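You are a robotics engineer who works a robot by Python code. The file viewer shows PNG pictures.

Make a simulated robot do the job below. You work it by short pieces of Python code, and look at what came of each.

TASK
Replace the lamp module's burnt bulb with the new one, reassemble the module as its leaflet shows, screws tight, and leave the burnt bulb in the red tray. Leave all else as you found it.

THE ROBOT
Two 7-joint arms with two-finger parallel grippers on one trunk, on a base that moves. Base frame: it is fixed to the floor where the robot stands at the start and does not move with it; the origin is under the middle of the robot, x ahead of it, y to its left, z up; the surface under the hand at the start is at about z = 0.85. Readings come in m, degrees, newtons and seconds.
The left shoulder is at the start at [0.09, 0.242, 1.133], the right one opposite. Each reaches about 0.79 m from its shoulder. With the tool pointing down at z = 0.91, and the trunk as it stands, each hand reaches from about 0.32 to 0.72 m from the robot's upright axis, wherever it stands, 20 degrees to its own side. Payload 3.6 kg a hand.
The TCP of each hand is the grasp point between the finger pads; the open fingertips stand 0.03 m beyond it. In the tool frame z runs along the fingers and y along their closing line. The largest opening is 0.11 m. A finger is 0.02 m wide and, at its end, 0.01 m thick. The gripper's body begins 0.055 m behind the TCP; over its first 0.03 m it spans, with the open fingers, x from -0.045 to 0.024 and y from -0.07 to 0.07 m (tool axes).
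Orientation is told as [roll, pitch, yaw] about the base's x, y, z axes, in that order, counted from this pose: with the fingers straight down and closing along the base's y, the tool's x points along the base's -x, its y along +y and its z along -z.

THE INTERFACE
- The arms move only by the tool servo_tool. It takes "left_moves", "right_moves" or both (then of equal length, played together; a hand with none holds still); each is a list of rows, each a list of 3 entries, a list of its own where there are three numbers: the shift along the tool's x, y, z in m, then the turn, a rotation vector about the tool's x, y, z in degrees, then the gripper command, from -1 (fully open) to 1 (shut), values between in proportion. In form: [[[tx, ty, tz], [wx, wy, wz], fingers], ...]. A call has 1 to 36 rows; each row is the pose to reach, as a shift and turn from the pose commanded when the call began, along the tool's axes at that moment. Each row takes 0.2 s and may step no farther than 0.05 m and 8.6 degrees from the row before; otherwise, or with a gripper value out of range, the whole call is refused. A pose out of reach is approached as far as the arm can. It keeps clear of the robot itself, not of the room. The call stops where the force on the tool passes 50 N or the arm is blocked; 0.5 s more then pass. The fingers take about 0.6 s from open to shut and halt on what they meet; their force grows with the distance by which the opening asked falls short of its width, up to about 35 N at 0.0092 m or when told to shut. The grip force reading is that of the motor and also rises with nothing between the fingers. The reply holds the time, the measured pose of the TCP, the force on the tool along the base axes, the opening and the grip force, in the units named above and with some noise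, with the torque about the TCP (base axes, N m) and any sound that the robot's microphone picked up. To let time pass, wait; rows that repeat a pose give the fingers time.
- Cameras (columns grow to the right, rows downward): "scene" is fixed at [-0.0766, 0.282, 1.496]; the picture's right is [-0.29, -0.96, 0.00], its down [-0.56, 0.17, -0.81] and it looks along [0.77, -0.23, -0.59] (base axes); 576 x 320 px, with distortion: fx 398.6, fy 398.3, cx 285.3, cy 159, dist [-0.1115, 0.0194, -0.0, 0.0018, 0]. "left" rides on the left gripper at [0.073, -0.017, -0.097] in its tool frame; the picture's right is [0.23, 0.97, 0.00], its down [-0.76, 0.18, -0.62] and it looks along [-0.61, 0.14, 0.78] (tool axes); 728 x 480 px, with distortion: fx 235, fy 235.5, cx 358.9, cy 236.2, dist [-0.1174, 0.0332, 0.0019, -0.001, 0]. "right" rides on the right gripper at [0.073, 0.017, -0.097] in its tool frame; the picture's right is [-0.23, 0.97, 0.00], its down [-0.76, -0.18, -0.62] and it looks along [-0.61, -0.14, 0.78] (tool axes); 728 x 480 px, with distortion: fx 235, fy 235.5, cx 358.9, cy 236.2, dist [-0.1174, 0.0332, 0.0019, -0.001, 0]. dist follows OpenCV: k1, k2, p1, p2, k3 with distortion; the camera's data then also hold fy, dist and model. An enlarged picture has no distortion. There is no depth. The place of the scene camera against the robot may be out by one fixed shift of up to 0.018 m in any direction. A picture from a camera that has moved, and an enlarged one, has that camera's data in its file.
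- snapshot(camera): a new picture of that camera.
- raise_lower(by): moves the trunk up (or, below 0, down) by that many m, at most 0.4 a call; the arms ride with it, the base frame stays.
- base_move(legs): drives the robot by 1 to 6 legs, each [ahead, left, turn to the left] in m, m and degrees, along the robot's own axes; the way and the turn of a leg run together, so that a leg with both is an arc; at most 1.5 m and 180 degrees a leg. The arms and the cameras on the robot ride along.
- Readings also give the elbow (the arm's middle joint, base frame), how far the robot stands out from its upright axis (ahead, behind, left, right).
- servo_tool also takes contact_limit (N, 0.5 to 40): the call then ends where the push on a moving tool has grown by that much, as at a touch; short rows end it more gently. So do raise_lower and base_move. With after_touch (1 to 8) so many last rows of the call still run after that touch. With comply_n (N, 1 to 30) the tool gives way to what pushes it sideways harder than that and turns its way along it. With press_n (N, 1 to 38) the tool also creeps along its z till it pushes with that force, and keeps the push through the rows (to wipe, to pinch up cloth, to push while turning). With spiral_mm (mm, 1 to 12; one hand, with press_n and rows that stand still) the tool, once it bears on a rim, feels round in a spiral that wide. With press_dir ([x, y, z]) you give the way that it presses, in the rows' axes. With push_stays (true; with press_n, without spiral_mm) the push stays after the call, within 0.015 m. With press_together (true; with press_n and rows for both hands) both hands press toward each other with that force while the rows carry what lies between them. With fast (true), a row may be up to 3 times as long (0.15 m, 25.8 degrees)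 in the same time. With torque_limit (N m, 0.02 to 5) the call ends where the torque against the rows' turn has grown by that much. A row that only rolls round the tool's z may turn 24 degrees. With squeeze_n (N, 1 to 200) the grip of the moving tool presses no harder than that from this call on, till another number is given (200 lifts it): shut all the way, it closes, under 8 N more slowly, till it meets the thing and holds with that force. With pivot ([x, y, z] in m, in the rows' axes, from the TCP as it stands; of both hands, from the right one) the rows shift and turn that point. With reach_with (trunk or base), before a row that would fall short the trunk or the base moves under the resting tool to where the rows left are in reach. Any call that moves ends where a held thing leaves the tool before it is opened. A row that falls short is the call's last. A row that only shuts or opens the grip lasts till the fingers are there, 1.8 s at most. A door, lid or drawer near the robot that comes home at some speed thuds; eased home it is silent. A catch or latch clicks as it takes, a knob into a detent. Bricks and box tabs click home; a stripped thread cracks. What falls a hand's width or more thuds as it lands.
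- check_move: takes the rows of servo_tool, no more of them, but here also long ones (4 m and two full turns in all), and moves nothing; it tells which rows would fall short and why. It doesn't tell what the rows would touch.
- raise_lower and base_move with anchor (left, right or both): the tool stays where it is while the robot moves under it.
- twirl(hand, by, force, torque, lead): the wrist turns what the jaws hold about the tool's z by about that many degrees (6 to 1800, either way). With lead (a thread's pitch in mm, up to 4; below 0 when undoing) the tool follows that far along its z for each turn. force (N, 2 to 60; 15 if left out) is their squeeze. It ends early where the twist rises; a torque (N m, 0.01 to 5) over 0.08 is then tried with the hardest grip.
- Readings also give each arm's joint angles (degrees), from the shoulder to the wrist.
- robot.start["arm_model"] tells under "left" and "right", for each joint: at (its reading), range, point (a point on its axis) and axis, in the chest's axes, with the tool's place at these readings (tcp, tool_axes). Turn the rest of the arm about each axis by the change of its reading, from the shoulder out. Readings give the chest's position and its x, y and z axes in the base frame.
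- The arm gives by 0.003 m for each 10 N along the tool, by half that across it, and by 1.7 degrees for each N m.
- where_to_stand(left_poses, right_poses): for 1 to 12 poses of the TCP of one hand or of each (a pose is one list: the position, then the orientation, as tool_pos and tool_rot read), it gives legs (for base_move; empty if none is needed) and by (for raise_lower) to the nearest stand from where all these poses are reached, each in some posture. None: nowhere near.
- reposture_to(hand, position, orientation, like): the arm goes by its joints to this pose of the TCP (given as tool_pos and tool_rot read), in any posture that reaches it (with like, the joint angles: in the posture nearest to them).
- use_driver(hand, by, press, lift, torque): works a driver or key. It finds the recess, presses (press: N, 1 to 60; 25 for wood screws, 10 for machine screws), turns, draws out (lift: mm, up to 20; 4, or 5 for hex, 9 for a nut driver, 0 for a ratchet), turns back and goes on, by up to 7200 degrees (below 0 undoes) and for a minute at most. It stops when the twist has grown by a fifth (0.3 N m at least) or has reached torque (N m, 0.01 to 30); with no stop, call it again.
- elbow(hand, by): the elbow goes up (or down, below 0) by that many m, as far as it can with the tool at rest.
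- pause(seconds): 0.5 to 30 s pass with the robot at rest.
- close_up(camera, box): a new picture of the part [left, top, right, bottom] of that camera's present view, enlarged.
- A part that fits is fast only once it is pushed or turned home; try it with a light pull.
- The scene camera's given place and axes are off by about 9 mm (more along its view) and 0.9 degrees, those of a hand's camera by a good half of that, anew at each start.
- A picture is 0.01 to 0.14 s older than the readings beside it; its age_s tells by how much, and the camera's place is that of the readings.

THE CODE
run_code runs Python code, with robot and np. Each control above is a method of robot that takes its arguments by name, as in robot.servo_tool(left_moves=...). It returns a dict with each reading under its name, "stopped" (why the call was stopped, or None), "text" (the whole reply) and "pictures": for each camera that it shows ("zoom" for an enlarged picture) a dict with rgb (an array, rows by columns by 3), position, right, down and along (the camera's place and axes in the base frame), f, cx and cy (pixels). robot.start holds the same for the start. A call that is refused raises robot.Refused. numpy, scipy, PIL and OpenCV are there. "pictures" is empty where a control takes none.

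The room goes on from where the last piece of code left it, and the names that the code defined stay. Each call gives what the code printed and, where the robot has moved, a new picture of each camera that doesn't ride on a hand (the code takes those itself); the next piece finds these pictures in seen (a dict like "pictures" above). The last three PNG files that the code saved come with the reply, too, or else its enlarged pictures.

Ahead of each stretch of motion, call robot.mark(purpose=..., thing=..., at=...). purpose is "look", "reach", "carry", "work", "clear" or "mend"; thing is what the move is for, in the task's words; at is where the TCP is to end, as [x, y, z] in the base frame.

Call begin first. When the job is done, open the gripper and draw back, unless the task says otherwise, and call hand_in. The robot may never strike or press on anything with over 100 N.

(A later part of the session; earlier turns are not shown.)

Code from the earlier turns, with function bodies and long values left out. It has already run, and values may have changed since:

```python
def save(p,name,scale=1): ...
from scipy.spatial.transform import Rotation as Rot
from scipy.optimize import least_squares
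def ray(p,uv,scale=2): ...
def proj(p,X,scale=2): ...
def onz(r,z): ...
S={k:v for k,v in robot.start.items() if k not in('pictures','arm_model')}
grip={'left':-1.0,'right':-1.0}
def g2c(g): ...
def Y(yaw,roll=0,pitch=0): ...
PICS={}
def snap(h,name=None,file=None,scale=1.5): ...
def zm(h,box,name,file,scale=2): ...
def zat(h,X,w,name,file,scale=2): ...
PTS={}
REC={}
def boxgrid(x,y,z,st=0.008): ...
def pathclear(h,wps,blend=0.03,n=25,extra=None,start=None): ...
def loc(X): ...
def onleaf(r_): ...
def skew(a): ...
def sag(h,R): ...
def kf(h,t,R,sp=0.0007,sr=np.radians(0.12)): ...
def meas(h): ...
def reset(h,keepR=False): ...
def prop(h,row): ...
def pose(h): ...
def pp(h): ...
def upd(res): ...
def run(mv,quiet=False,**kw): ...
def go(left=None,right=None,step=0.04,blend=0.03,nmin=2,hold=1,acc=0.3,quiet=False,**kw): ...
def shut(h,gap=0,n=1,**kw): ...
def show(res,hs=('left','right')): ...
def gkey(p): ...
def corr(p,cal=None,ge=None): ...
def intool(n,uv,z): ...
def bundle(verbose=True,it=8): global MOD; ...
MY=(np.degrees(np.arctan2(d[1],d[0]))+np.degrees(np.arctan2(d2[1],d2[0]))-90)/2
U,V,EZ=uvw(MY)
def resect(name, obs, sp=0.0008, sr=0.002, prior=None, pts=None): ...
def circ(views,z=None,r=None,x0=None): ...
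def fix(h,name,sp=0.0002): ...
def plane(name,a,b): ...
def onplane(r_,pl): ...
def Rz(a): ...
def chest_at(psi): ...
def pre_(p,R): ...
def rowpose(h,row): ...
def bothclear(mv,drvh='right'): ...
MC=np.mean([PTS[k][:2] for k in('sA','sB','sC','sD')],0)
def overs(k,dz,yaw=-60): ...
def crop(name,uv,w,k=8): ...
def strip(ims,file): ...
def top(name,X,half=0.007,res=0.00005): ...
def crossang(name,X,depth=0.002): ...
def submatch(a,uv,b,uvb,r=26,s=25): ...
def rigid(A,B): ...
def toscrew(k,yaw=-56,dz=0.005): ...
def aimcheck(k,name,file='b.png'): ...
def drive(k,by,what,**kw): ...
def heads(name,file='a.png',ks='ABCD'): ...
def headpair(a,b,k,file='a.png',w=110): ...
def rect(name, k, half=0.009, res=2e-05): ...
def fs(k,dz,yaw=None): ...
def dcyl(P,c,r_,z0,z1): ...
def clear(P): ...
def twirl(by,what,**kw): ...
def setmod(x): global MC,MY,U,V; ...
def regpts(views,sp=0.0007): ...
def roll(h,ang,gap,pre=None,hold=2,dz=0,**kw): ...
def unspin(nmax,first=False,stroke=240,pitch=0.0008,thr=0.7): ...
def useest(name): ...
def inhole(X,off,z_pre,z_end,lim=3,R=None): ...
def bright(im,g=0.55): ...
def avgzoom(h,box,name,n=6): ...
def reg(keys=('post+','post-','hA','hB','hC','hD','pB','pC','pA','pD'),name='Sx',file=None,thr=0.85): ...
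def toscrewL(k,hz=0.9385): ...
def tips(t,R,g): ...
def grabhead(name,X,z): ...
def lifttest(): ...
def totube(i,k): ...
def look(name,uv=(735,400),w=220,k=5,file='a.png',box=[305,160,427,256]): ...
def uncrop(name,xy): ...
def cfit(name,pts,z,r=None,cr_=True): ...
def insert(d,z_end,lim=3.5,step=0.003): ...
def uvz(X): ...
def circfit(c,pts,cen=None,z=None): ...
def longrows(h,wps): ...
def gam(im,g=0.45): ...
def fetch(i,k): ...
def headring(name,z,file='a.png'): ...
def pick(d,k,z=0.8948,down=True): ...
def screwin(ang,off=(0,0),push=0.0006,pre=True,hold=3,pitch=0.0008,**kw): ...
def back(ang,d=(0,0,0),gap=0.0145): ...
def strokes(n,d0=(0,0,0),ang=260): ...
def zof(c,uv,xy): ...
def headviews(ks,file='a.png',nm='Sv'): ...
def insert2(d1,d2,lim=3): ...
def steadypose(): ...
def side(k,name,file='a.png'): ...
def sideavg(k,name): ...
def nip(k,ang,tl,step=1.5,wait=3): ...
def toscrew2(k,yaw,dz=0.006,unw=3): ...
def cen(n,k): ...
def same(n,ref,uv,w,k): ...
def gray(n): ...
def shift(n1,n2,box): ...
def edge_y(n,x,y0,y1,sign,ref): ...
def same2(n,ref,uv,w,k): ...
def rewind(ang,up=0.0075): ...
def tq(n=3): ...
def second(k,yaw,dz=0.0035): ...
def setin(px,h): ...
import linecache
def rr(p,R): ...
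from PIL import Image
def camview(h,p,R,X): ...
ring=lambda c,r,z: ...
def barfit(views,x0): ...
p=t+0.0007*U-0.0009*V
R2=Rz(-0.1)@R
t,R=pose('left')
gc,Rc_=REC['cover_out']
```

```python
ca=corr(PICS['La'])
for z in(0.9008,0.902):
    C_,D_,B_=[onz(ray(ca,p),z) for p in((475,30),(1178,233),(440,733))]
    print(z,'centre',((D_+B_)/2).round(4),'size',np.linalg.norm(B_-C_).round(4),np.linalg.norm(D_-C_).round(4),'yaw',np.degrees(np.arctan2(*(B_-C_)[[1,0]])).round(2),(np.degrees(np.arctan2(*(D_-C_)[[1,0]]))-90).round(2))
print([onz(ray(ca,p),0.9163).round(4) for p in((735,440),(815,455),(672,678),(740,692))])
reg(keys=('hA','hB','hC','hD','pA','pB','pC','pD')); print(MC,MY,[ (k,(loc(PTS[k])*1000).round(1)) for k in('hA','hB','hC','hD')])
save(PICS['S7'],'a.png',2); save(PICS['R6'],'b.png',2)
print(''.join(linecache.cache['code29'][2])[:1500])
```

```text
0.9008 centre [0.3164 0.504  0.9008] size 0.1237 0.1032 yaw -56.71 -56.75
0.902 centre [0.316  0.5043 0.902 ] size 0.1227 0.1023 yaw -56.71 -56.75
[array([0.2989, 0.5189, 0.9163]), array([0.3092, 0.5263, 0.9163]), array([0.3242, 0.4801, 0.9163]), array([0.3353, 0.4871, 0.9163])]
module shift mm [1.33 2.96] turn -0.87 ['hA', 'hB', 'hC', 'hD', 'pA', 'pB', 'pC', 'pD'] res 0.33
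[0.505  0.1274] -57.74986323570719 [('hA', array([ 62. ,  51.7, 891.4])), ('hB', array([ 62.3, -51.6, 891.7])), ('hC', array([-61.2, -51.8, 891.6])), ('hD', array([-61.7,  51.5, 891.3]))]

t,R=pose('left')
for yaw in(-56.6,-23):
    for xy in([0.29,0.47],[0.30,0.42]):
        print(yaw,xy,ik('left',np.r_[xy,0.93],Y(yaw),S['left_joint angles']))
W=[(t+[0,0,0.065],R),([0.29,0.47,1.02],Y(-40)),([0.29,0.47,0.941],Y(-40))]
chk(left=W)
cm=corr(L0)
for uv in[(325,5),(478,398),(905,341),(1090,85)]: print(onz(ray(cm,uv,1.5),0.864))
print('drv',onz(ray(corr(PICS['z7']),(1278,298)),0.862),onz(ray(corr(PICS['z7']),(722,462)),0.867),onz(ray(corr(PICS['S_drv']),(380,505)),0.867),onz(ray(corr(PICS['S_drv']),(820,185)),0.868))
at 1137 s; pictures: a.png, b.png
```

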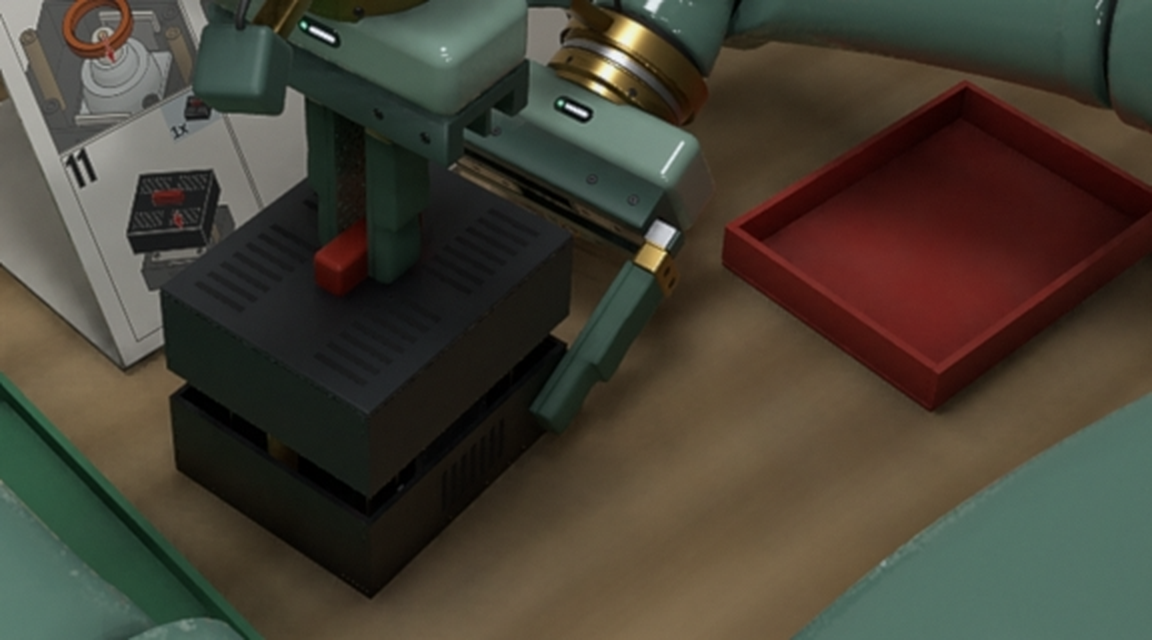

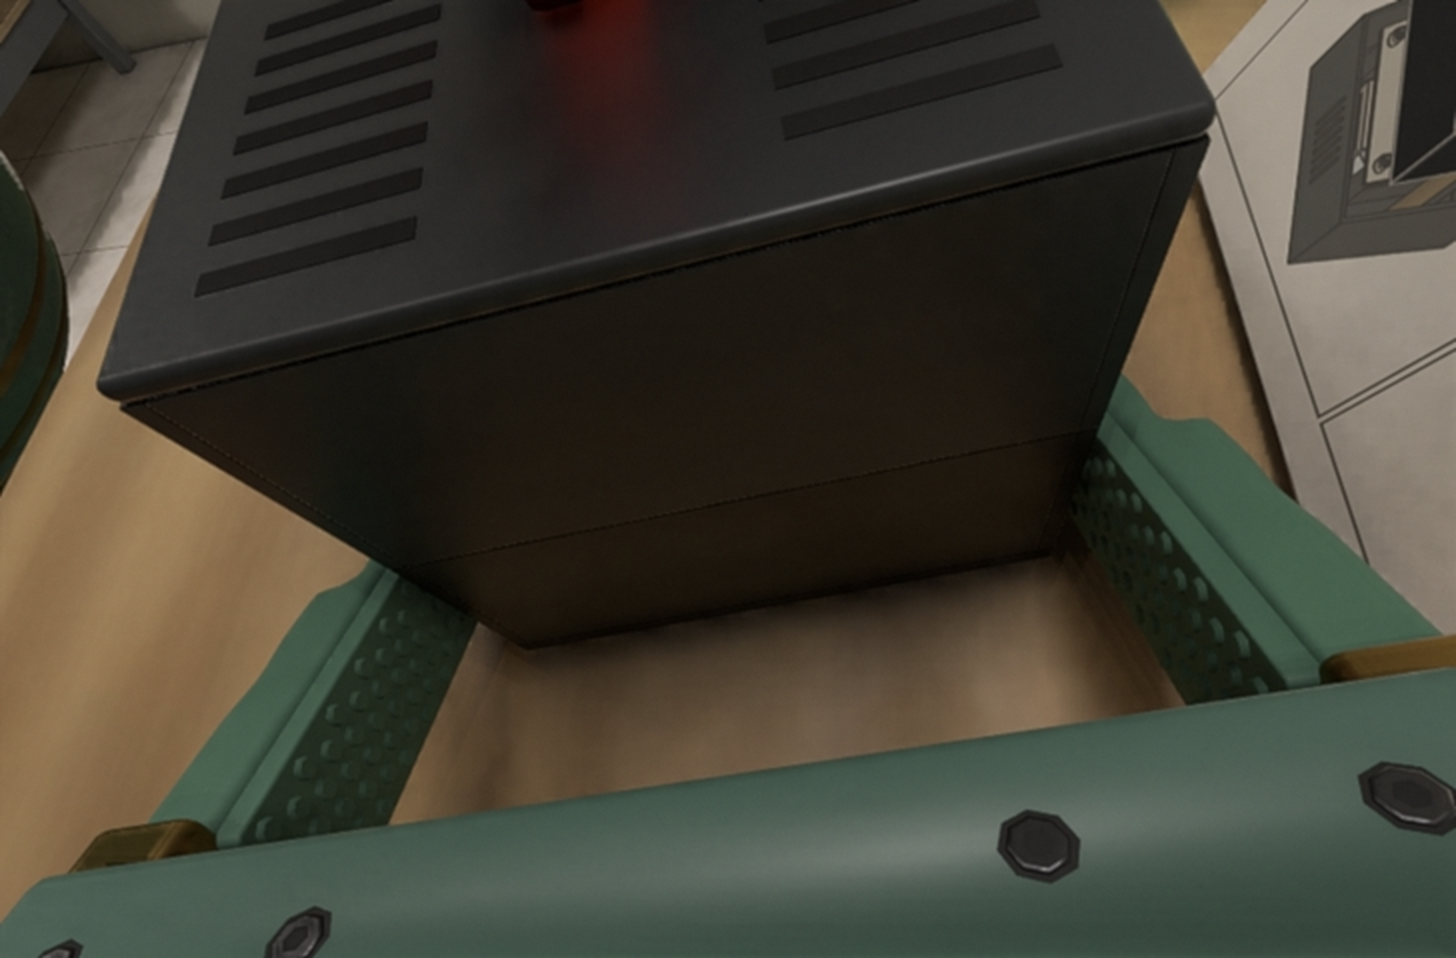

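```python
cs=corr(PICS['Sb']); print('bar ends',[(loc(onz(ray(cs,p),0.929))*1000).round(1) for p in((281,432),(352,480),(845,82),(772,42))])
go(left=[([0.3164,0.5040,0.934],Y(-56.73),0.022)],step=0.01)
shut('left',0,squeeze_n=25)
REC['cover_pick']=pose('left'); t,R=pose('left')
zm('left',[182,40,546,280],'Lc0',None); useest('Lc0')
Rh=Y(MY); CC=MC+0.0003*U[:2]
W=[(t+[0,0,0.085],R),([*CC,1.045],Rh),([*CC,1.018],Rh)]
cov=boxgrid((-.062,.062),(-.052,.052),(0.033,0.081),0.008)
pathclear('left',W,0.02,extra=cov)
if 0.012<S['left_finger_gap']<0.015:
    robot.mark(purpose='carry',thing="lamp module's cover, onto the housing",at=[*CC,0.969])
    W[0]=(t+[0,0,0.10],R)
    go(left=W,step=0.04,blend=0.02,hold=2)
    zm('left',[182,40,546,280],'Lb','a.png'); useest('Lb')
    zat('right',np.r_[MC,0.925],210,'Rb','b.png'); useest('Rb')
    zm('scene',[220,165,330,245],'Sb','c.png')
```

```text
bar ends [array([-57.1,   7. , 929. ]), array([-57.5,  -7.8, 929. ]), array([ 58.1,  -6.9, 929. ]), array([ 58.1,   8.2, 929. ])]
t 1138.6 stopped: None
left pos [0.3151, 0.5044, 0.9348] rot [-0.2, 0.2, -56.9] F [-0.1, -0.4, 0.1] T [0.04, 0.0, -0.02] gap 0.0221 gf 0.0 q [94, 76, -84, 111, 124, -110, -3]
  innov mm [-1.3  0.4  0.8] [-0.6  0.2  0.3] deg [ 0.06  0.28 -0.17]
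left est [0.3159 0.5041 0.9343] [ -0.11   0.07 -56.82] sd [0.33 0.32 0.33]
t 1139.7 stopped: None
left pos [0.3152, 0.504, 0.9345] rot [-0.3, 0.2, -56.9] F [0.06, -0.07, -0.07] T [-0.02, -0.03, -0.02] gap 0.0135 gf 22.7 q [94, 76, -84, 111, 124, -110, -2]
left est [0.3159 0.5041 0.9343] [ -0.11   0.07 -56.82] sd [0.33 0.32 0.33]
{'table': (0.0011, np.float64(0.0)), 'leaf': (0.0765, np.float64(1.0)), 'mod': (0.017, np.float64(1.0)), 'tray': (0.1328, np.float64(1.0))}
t 1144.2 stopped: None
left pos [0.5052, 0.1283, 1.0184] rot [0.0, 0.0, -57.9] F [0.3, -0.14, -0.49] T [0.03, 0.02, -0.02] gap 0.0135 gf 22.4 q [110, 5, -88, 76, 136, -117, 36]
  innov mm [0.  1.1 0.4] [ 0.7 -0.4  1.2] deg [ 0.   -0.   -0.15]
left est [0.5054 0.1275 1.0186] [ -0.    -0.05 -57.83] sd [0.4  0.38 0.4 ]
at 1144 s; pictures: scene, a.png, b.png, c.png
```

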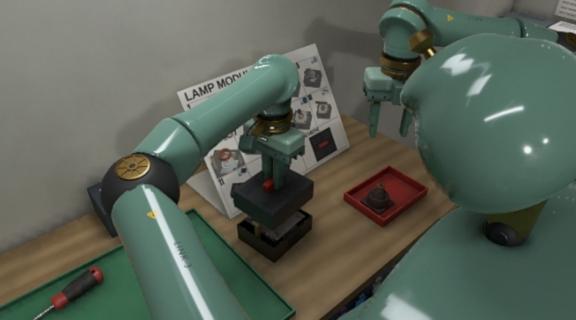

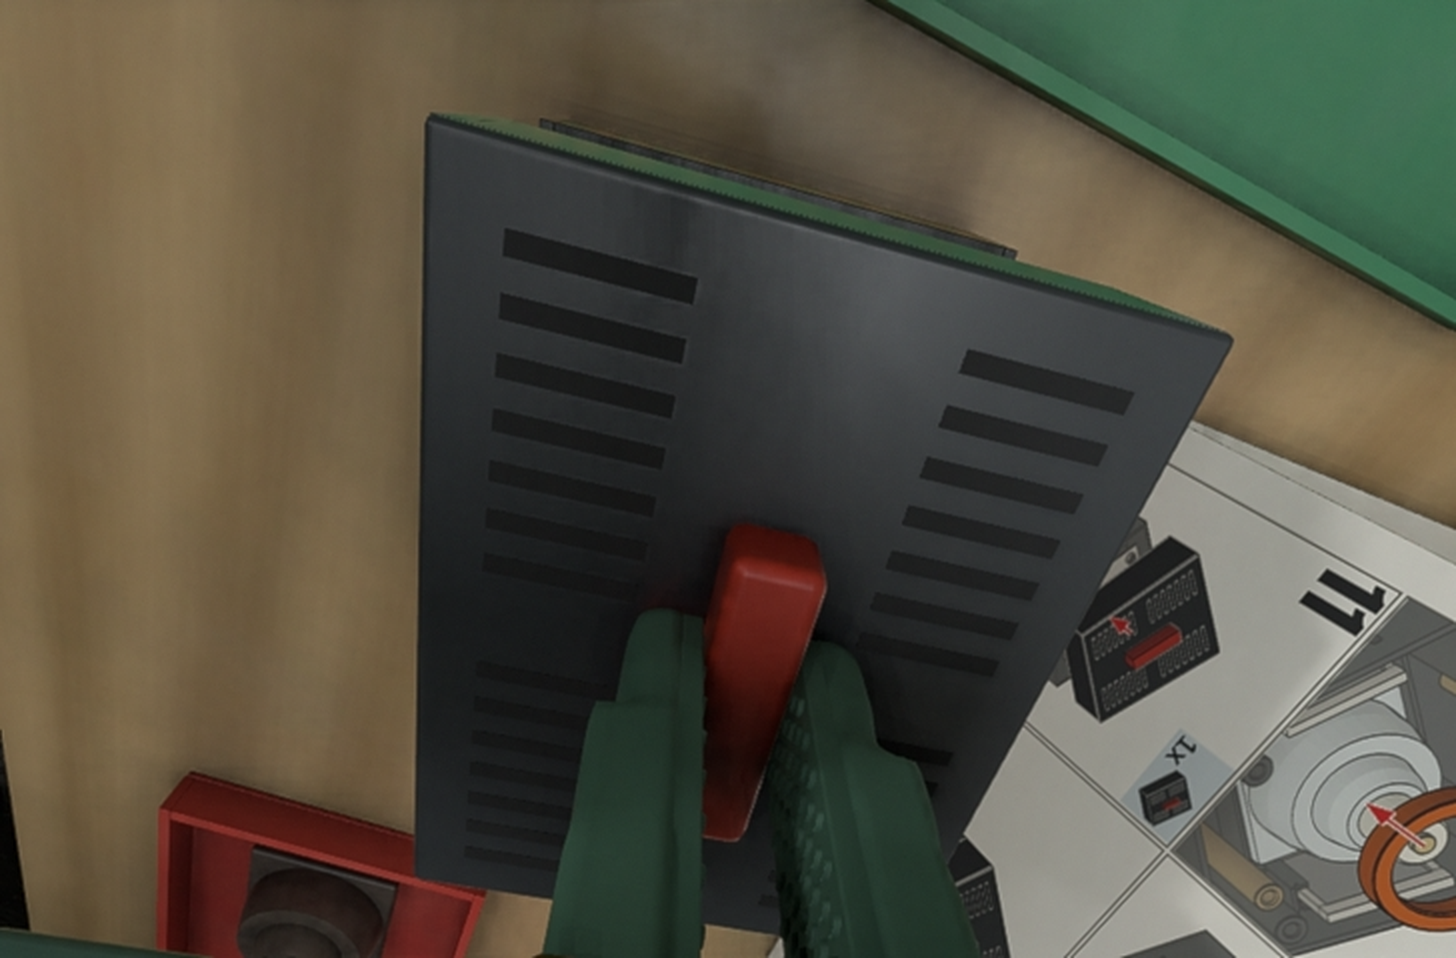

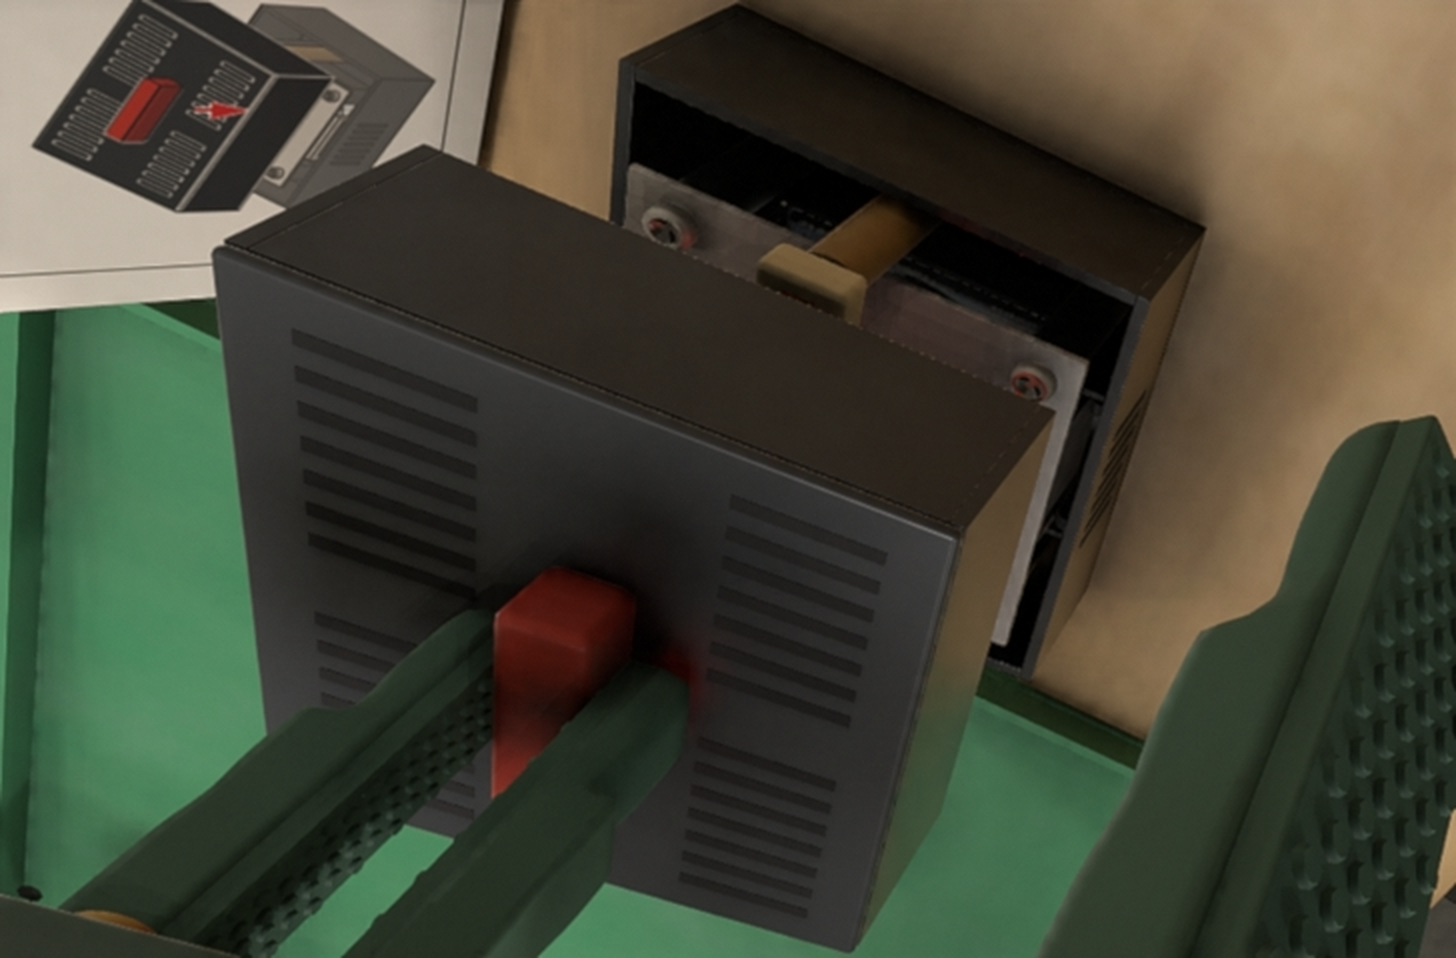

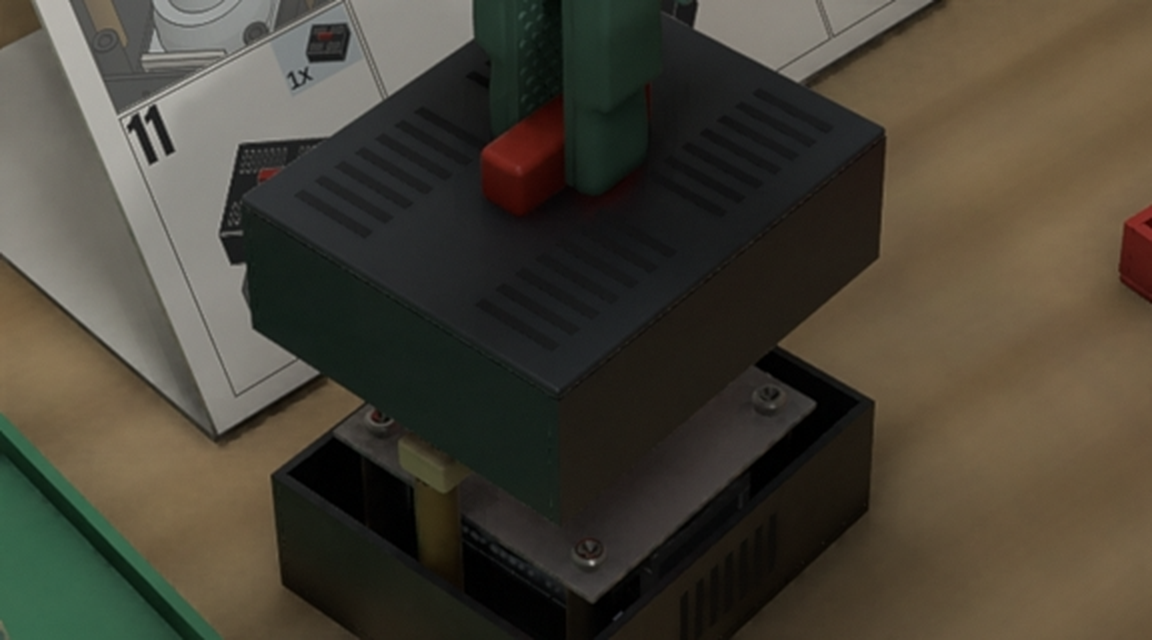

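```python
cl=resect('Lb',{'hC':(540,119),'hD':(1018,251)},prior=pose('left'),sp=0.0005)
cr=resect('Rb',{'hA':(621,60),'hB':(1145,300),'hC':(1030,679),'pA':(629,164),'pB':(1090,361)},prior=pose('right'))
cs=corr(PICS['Sb']); print('scene',proj(cs,PTS['hD']),proj(cs,PTS['hB']))
SG=dict(A=(1,1),B=(1,-1),C=(-1,-1),D=(-1,1))
HC=np.mean([PTS['h'+k] for k in 'ABCD'],0); print('housing centre',loc(HC)*1000)
def covfit(views,x0):
    def model(x):
        R=Rot.from_euler('ZYX',x[3:6]).as_matrix(); m={}
        for k,(a,b) in SG.items(): m['b'+k]=x[:3]+R@[a*x[6],b*x[7],0]; m['t'+k]=x[:3]+R@[a*x[6],b*x[7],x[8]]
        return m,R
    def f(x):
        P,_=model(x); return np.concatenate([(proj(corr(PICS[n]),P[k])[0]-uv)*(0.5 if k[0]=='t' else 1) for n,o in views.items() for k,uv in o.items()]+[(x[6:9]-[0.0618,0.0516,0.043])*[4000,4000,1000]])
    s=least_squares(f,np.r_[x0,0.0618,0.0516,0.043],x_scale=0.001); P,R=model(s.x); d=s.x[:3]-HC
    print('rim centre off (U,V,z)',(np.array([d@U,d@V,d[2]])*1000).round(2),'ypr',np.degrees(s.x[3:6]).round(2),'MY',round(MY,2),s.x[6:].round(4),'res px',np.abs(s.fun).round(1))
    return s.x
xc=covfit({'Rb':dict(bA=(424,143),bB=(1057,409),tA=(212,250),tB=(958,540)),'Sb':dict(bD=(253,326),bC=(556,523),bB=(879,256),tD=(243,198),tC=(557,391),tB=(886,130)),'Lb':dict(tC=(426,114),tD=(1235,338),tB=(415,876))},[*MC,0.941,np.radians(MY),0,0])
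print(np.degrees(np.arctan2(*(PTS['hB']+PTS['hA']-PTS['hC']-PTS['hD'])[[1,0]])),np.degrees(np.arctan2(*(PTS['hD']+PTS['hA']-PTS['hC']-PTS['hB'])[[1,0]]))-90)
```

```text
Lb err mm [ 0.4  0.3 -0.9] deg [ 0.05 -0.07  0.02] res 0.8 tcp [0.5062 0.1275 1.0185] [  0.08  -0.1  -57.83]
Rb err mm [0.1 1.6 0.3] deg [-0.03 -0.   -0.04] res 2.4 tcp [ 0.4905 -0.1001  1.1003] [ -0.02  -0.11 164.74]
scene [[270.9143 475.636 ]] [[874.7945 400.792 ]]
housing centre [  0.3515  -0.0532 891.5172]
rim centre off (U,V,z) [ 0.03  1.41 51.22] ypr [-57.98  -0.22   0.54] MY -57.75 [0.0619 0.0515 0.043 ] res px [0.5 1.  3.1 0.9 0.6 1.2 0.5 2.1 0.7 0.4 2.5 2.3 0.3 0.8 0.7 1.  0.2 1.1 1.  0.6 0.9 0.9 1.6 1.5 1.3 1.5 0.3 0.5 0. ]
-57.65517143354107 -57.520159900843396
at 1144 s; pictures: none, as the robot has not moved
```

```python
t,R=pose('left'); dR=Rz(0.3)@Rot.from_rotvec(np.radians(-0.35*U+0.15*V)).as_matrix()
rim=t-[0,0,0.076]; R2=dR@R; p=rim-0.0013*V+dR@(t-rim)
go(left=[(p-[0,0,0.004],R2),(p-[0,0,0.044],R2)],step=0.005,blend=0.002,hold=1,contact_limit=3,acc=0.15)
zm('left',[182,40,546,280],'Lb','a.png'); useest('Lb')
zat('right',np.r_[MC,0.905],190,'Rb','b.png'); useest('Rb')
zm('scene',[225,185,325,265],'Sb','c.png')
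```

```text
t 1146.8 stopped: None
left pos [0.5051, 0.1285, 0.974] rot [0.0, 0.0, -57.3] F [0.0, 0.3, -1.2] T [-0.02, -0.01, 0.01] gap 0.0135 gf 22.0 q [104, 6, -89, 78, 130, -113, 35]
  innov mm [ 0.3  1.6 -0.6] [ 0.4 -0.5 -0. ] deg [ 0.1  -0.35  0.23]
left est [0.505  0.1273 0.9745] [ -0.18   0.04 -57.4 ] sd [0.33 0.32 0.33]
at 1147 s; pictures: scene, a.png, b.png, c.png
```

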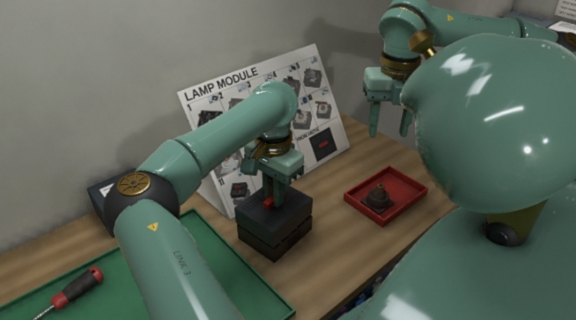

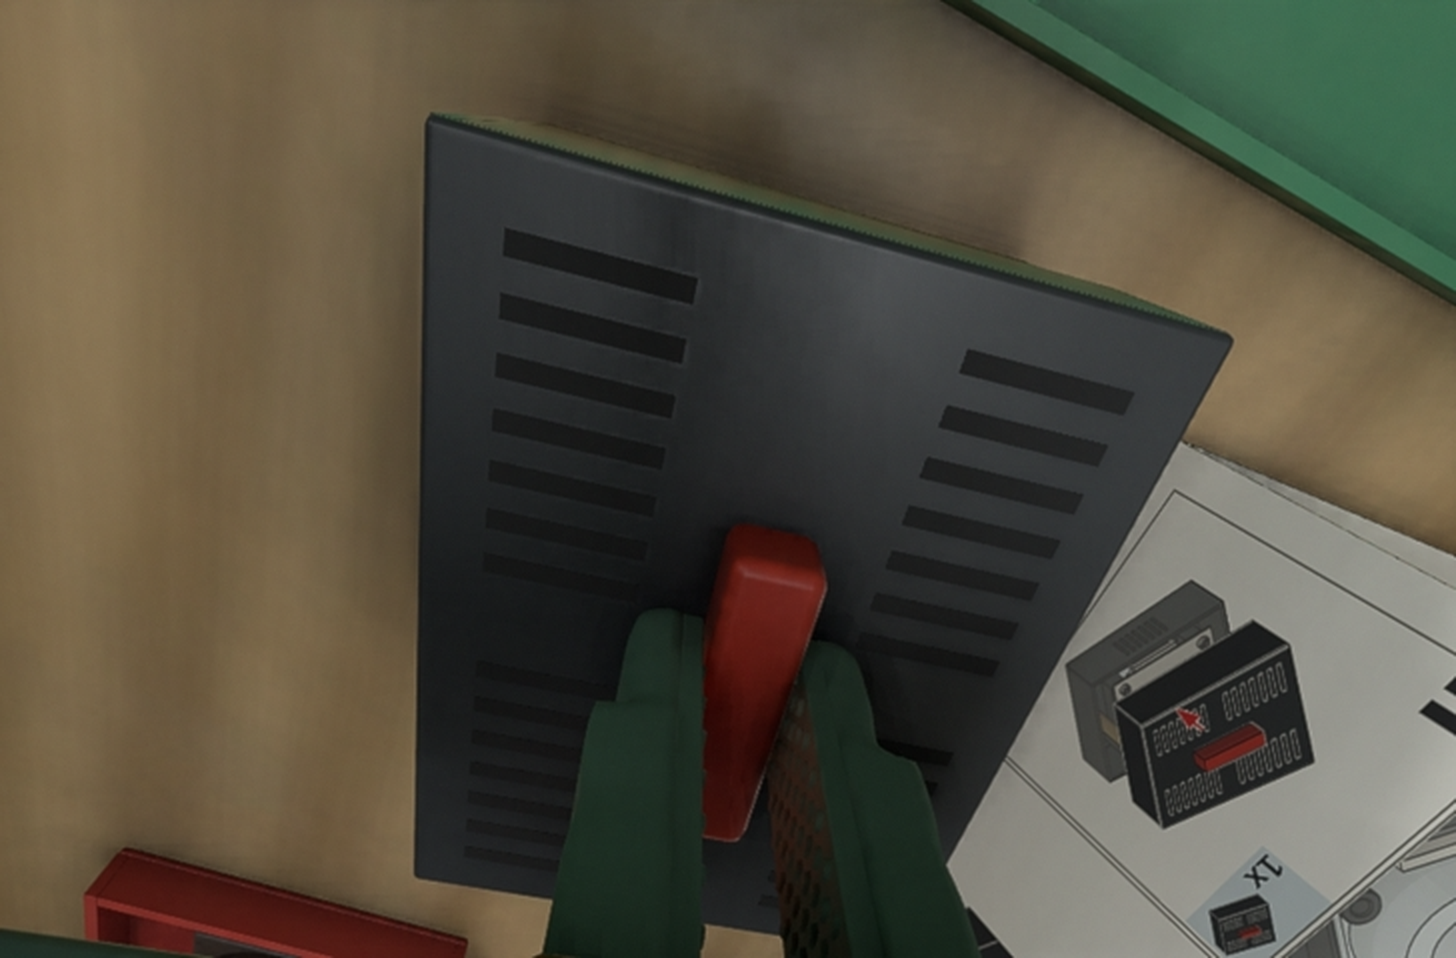

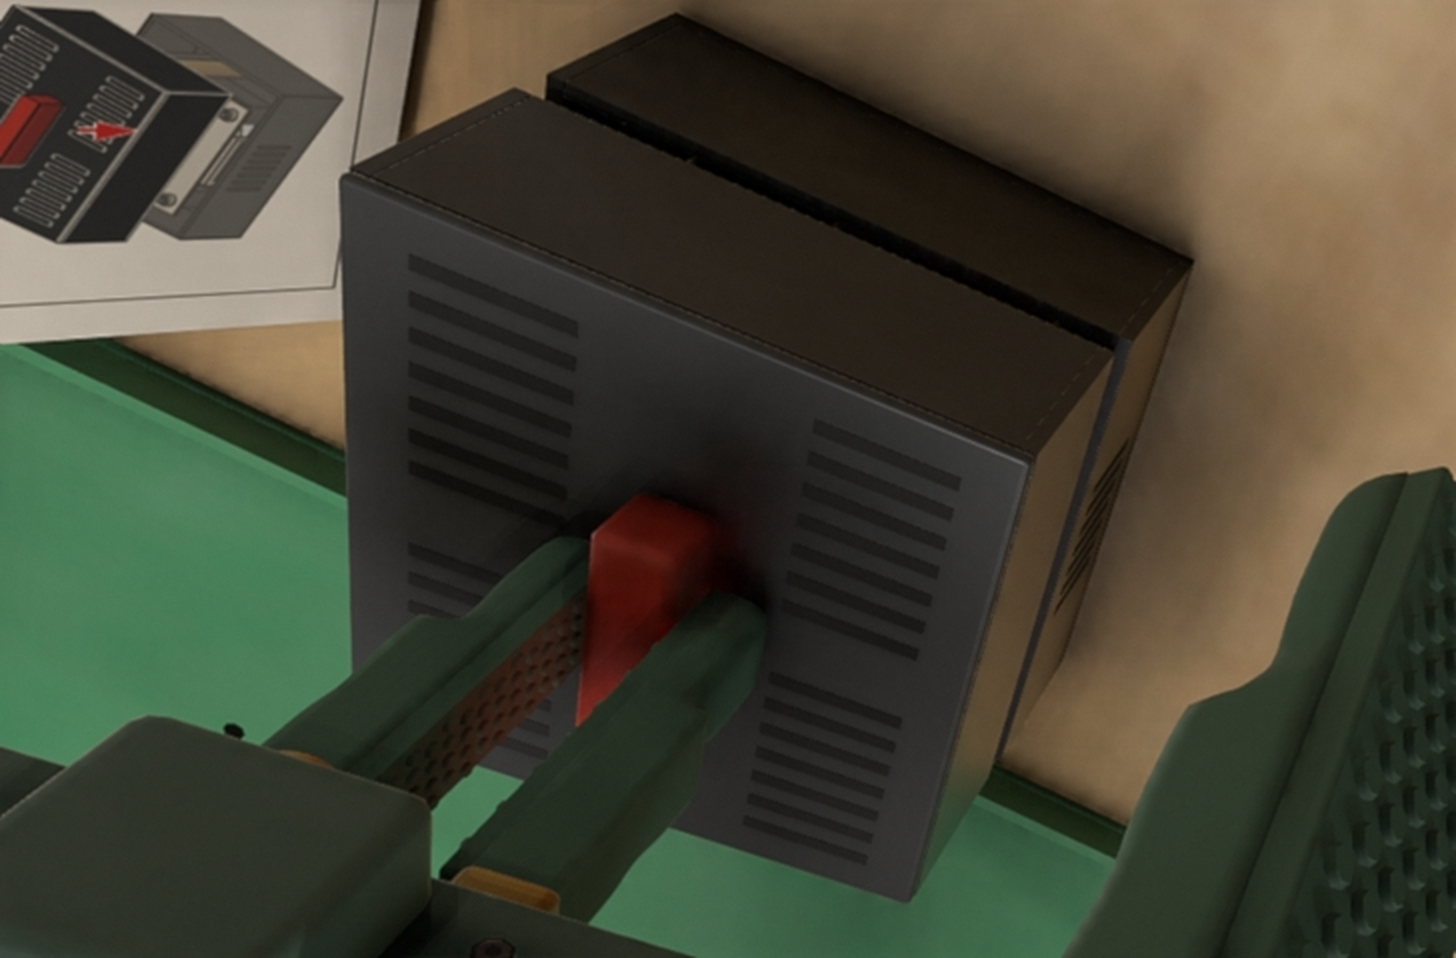

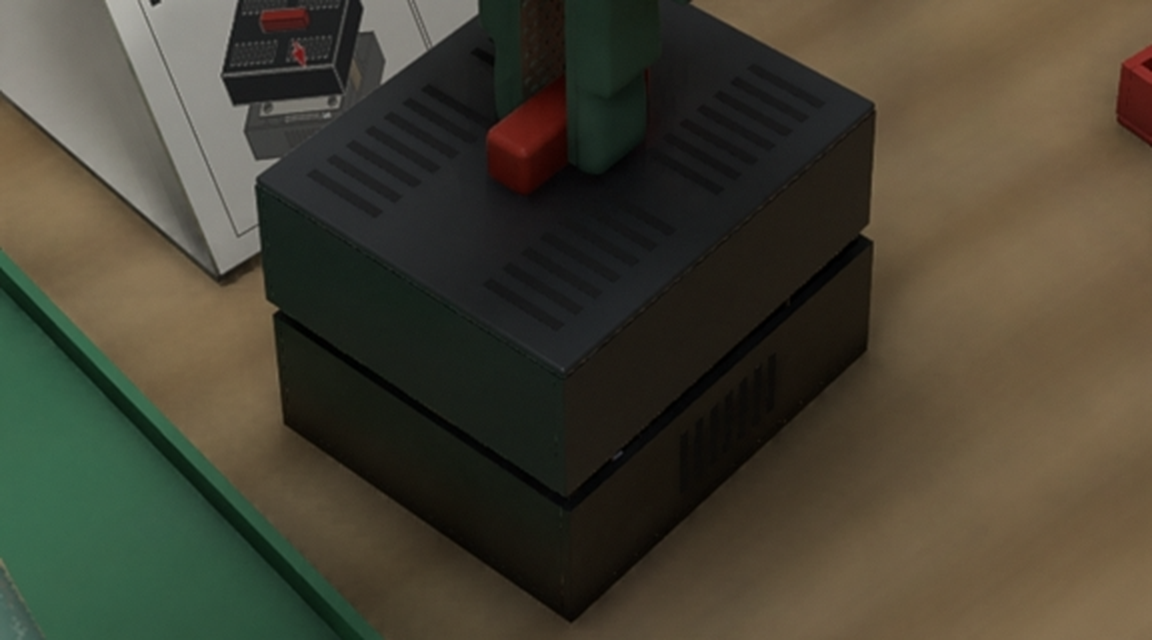

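```python
cr=resect('Rb',{'hA':(547,77),'hB':(1131,340)},prior=(cr['tt'],cr['tR']),sp=0.0005)
cs=corr(PICS['Sb']); print('scene',proj(cs,PTS['hD']),proj(cs,PTS['hB']),proj(cs,PTS['hC']))
xc=covfit({'Rb':dict(bA=(515,87),bB=(1113,350),tA=(339,178),tB=(1029,463),tC=(909,902)),'Sb':dict(bD=(266,300),bC=(568,497),bB=(869,226),tD=(256,181),tC=(566,372),tB=(876,106))},[*MC,0.897,np.radians(MY),0,0])
ims=[gam(crop('Sb',uv,40,11),0.5) for uv in((272,308),(568,502),(868,235))]; strip(ims,'a.png')
ims=[gam(crop('Rb',uv,60,8),0.5) for uv in((535,85),(1120,345),(995,770))]; strip(ims,'b.png')
```

```text
Rb err mm [0.1 1.6 0.3] deg [-0.07  0.01 -0.11] res 0.7 tcp [ 0.4906 -0.1001  1.1002] [  0.02  -0.11 164.67]
scene [[273.0056 315.4202]] [[873.6341 240.9793]] [[569.4448 511.6217]]
rim centre off (U,V,z) [-0.76  1.07  5.47] ypr [-57.14  -0.17   0.33] MY -57.75 [0.0616 0.0517 0.0437] res px [0.  1.  0.2 0.8 0.7 1.4 0.3 1.6 0.6 0.  1.5 0.3 1.  1.  0.1 0.4 0.1 1.7 0.5 0.8 0.3 0.9 0.7 0.6 0.7]
at 1147 s; pictures: a.png, b.png
```

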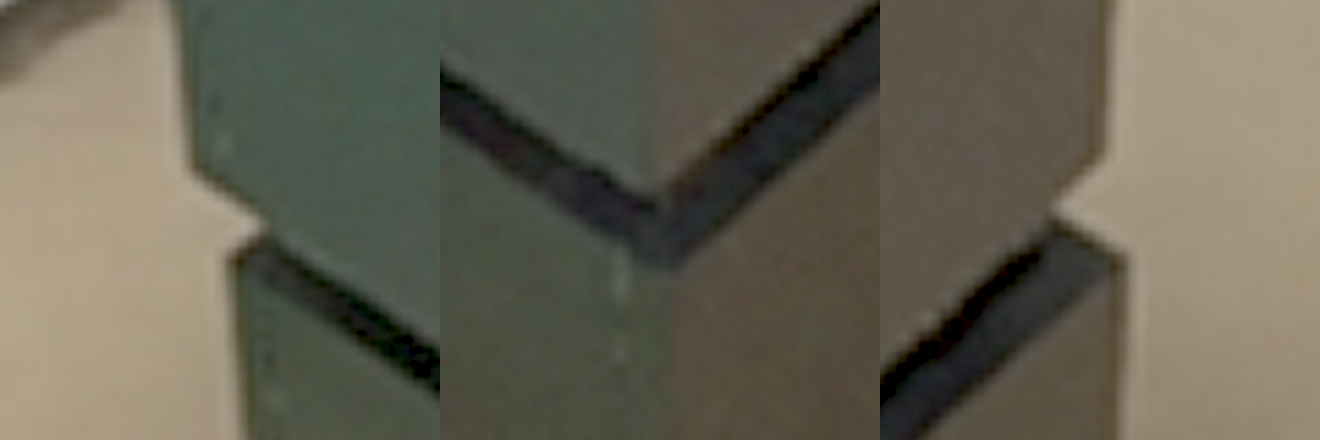

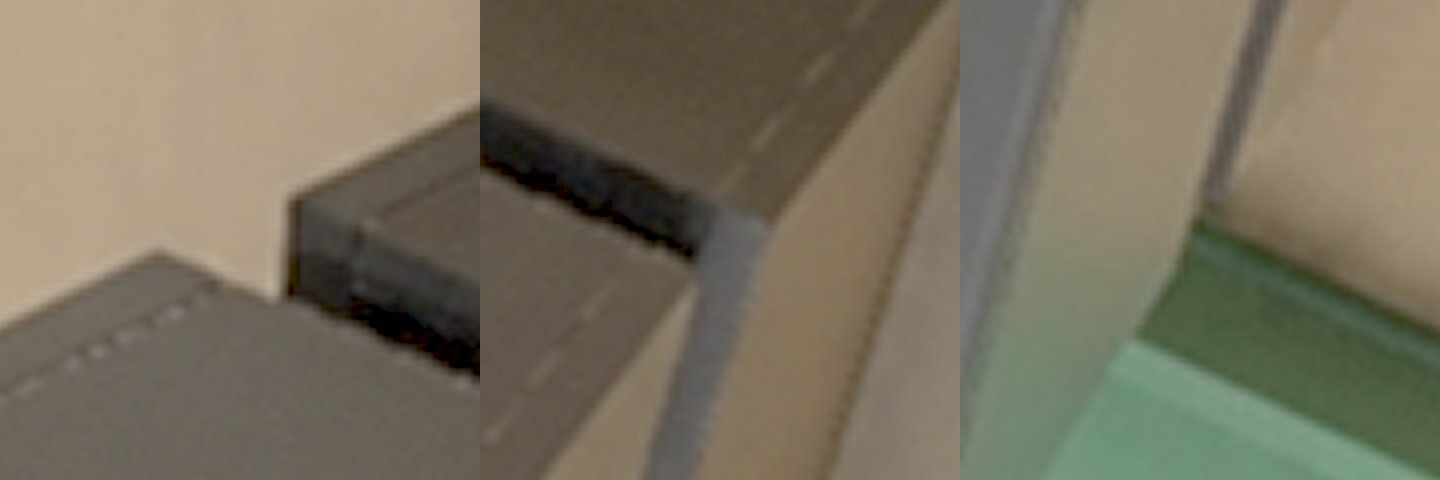

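```python
t,R=pose('left'); p=t+0.00075*U-0.00105*V; R2=Rz(-0.45)@R
robot.mark(purpose='work',thing="lamp module's cover, pressed home",at=(p-[0,0,0.0055]).tolist())
def lr(p,R1): return [(R.T@(p-t)).tolist(),np.degrees(Rot.from_matrix(R.T@R1).as_rotvec()).tolist(),grip['left']]
rows=[lr(p,R2)]+[lr(p-[0,0,z],R2) for z in(0.0005,0.002,0.0035,0.005,0.0065,0.008,0.0085,0.0085)]
run({'left_moves':rows},contact_limit=9)
zat('right',np.r_[MC,0.905],190,'Rb','b.png'); useest('Rb')
zm('scene',[225,185,325,265],'Sb','c.png')
ims=[gam(crop('Sb',uv,40,11),0.5) for uv in((272,308),(568,502),(868,235))]; strip(ims,'a.png')
```

```text
t 1148.8 stopped: None
left pos [0.5044, 0.1259, 0.9688] rot [-0.2, 0.3, -57.9] F [0.7, 3.1, 6.7] T [0.05, 0.0, 0.0] gap 0.0135 gf 22.2 q [104, 6, -89, 77, 129, -113, 35]
  | heard: snap
  innov mm [-0.3 -0.6  0.8] [-0.2 -0.4  1.2] deg [ 0.21  0.16 -0.05]
left est [0.5045 0.1259 0.9663] [ -0.19   0.12 -57.83] sd [0.28 0.27 0.28]
at 1149 s; pictures: scene, b.png, c.png, a.png
```

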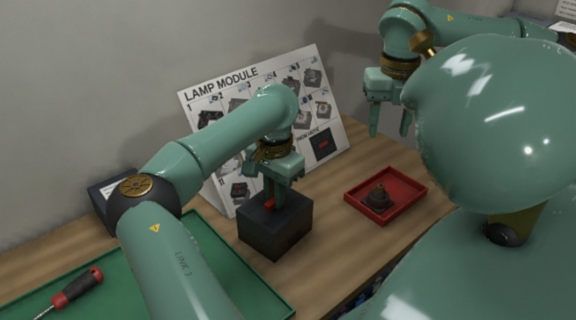

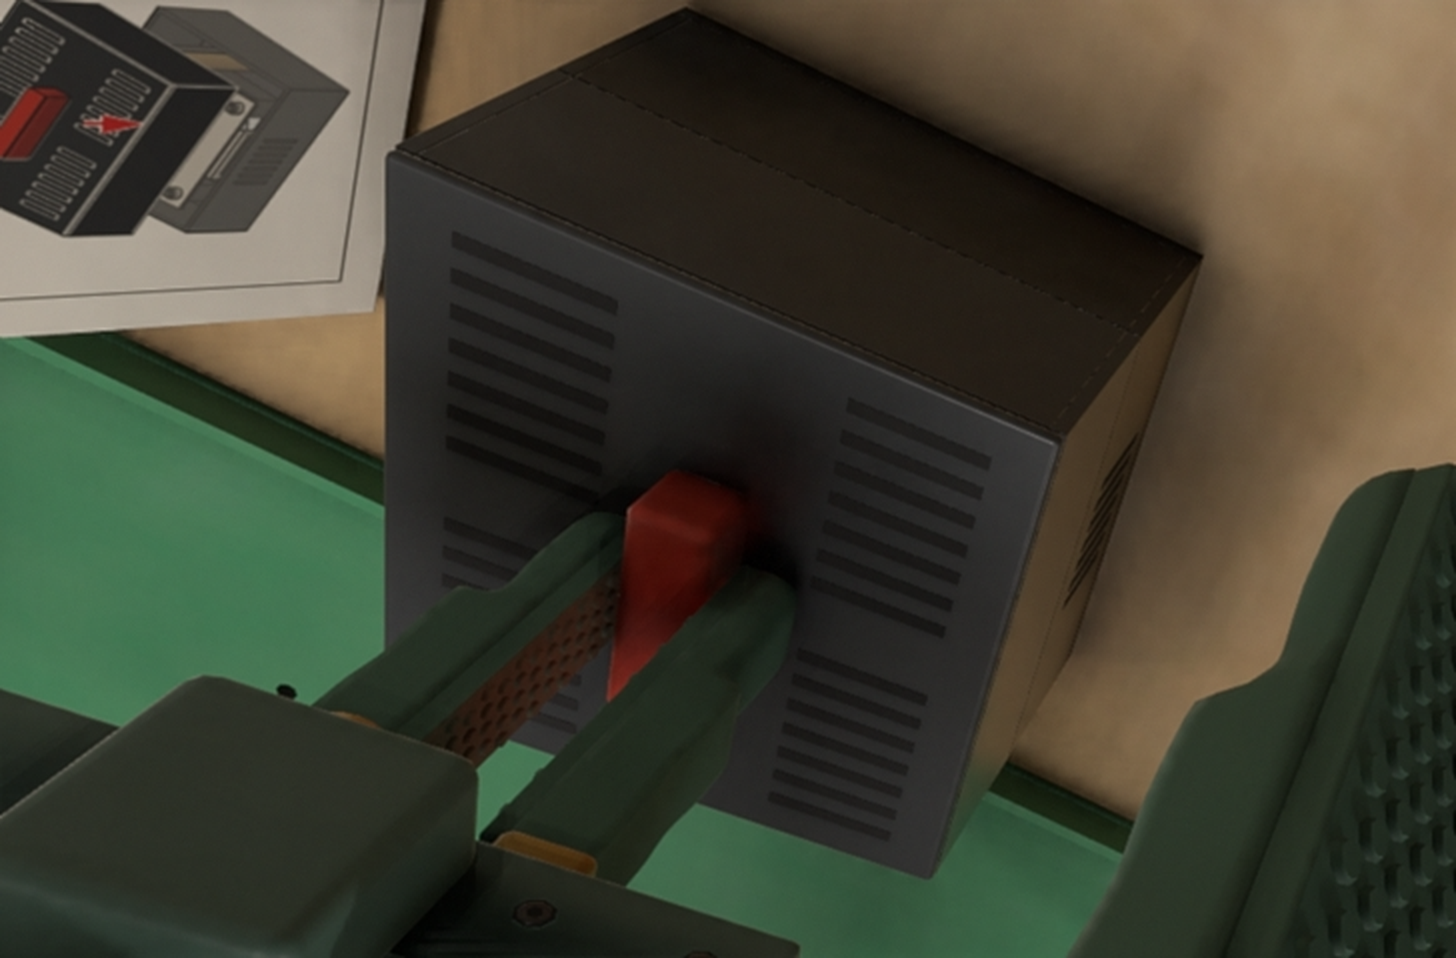

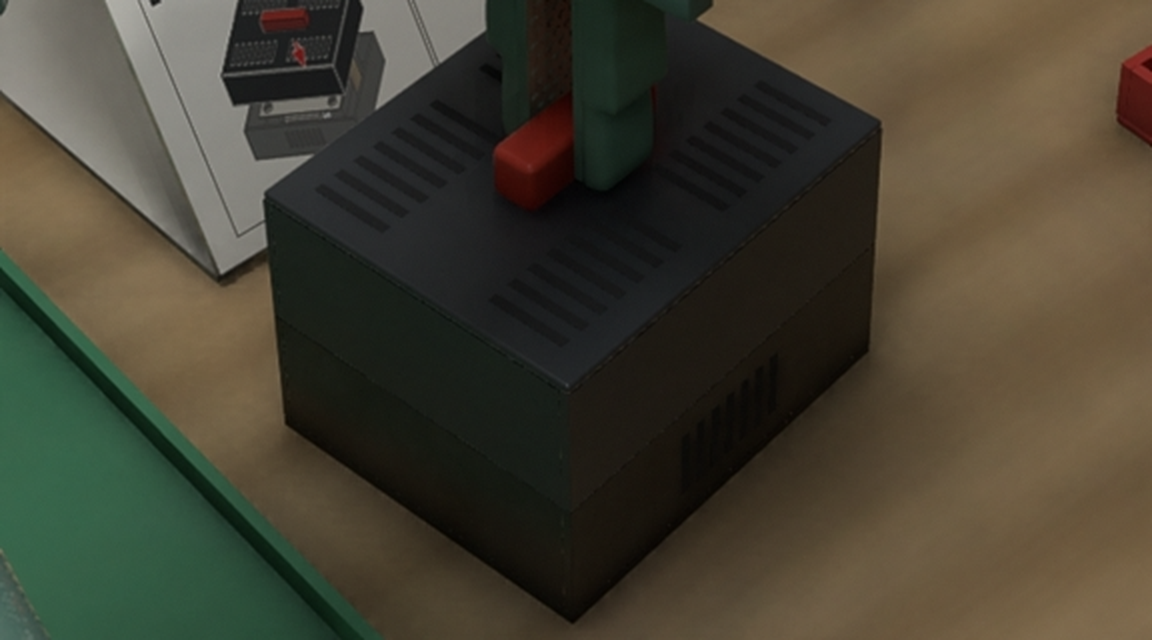

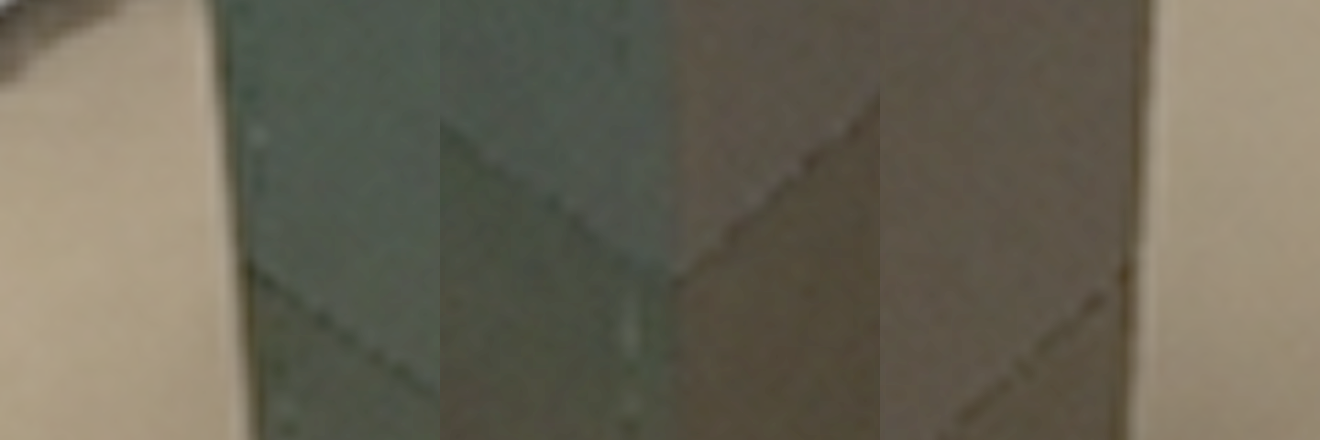

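```python
t,R=pose('left'); END=np.array([0.42,0.33,1.09])
robot.mark(purpose='clear',thing='lamp module, reassembled',at=END.tolist())
run({'left_moves':[[[0,0,-0.0025],[0,0,0],g2c(0.03)]]*2},quiet=True); print(S['left_finger_gap']); reset('left')
tr,Rr=pose('right')
go(left=[(t+[0,0,0.06],R,0.05),(END,R,0.11)],right=[(tr,Rr,0.11)],step=0.04,blend=0.03,hold=2)
zm('scene',[200,140,440,273],'Send','a.png')
snap('left','Lend','b.png',2)
p0=robot.start['pictures']['scene']['rgb']; p1=robot.snapshot(camera='scene')['pictures']['scene']['rgb']
Image.fromarray(np.vstack([np.asarray(p0),np.asarray(p1)]).astype(np.uint8)).resize((1152,1280),Image.LANCZOS).save('c.png')
```

```text
0.0302
t 1152.1 stopped: None
left pos [0.4204, 0.3305, 1.0897] rot [-0.1, -0.3, -57.7] F [-0.07, -0.04, 0.31] T [0.03, 0.01, 0.03] gap 0.1088 gf 0.0 q [120, 42, -87, 100, 152, -128, 31]
right pos [0.4909, -0.1005, 1.1002] rot [-0.1, 0.0, 164.8] F [0.08, 0.1, -0.04] T [-0.02, 0.01, -0.01] gap 0.109 gf 0.1 q [132, 51, -98, 112, -108, 121, 50]
  innov mm [ 0.4  0.5 -0.3] [-0.6 -0.4  0.2] deg [-0.31 -0.3   0.13]
left est [0.4199 0.3302 1.0897] [ -0.14  -0.21 -57.73] sd [0.41 0.4  0.41]
right est [ 0.4904 -0.1006  1.1   ] [ -0.01  -0.07 164.84] sd [0.38 0.38 0.38]
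at 1152 s; pictures: scene, a.png, b.png, c.png
```

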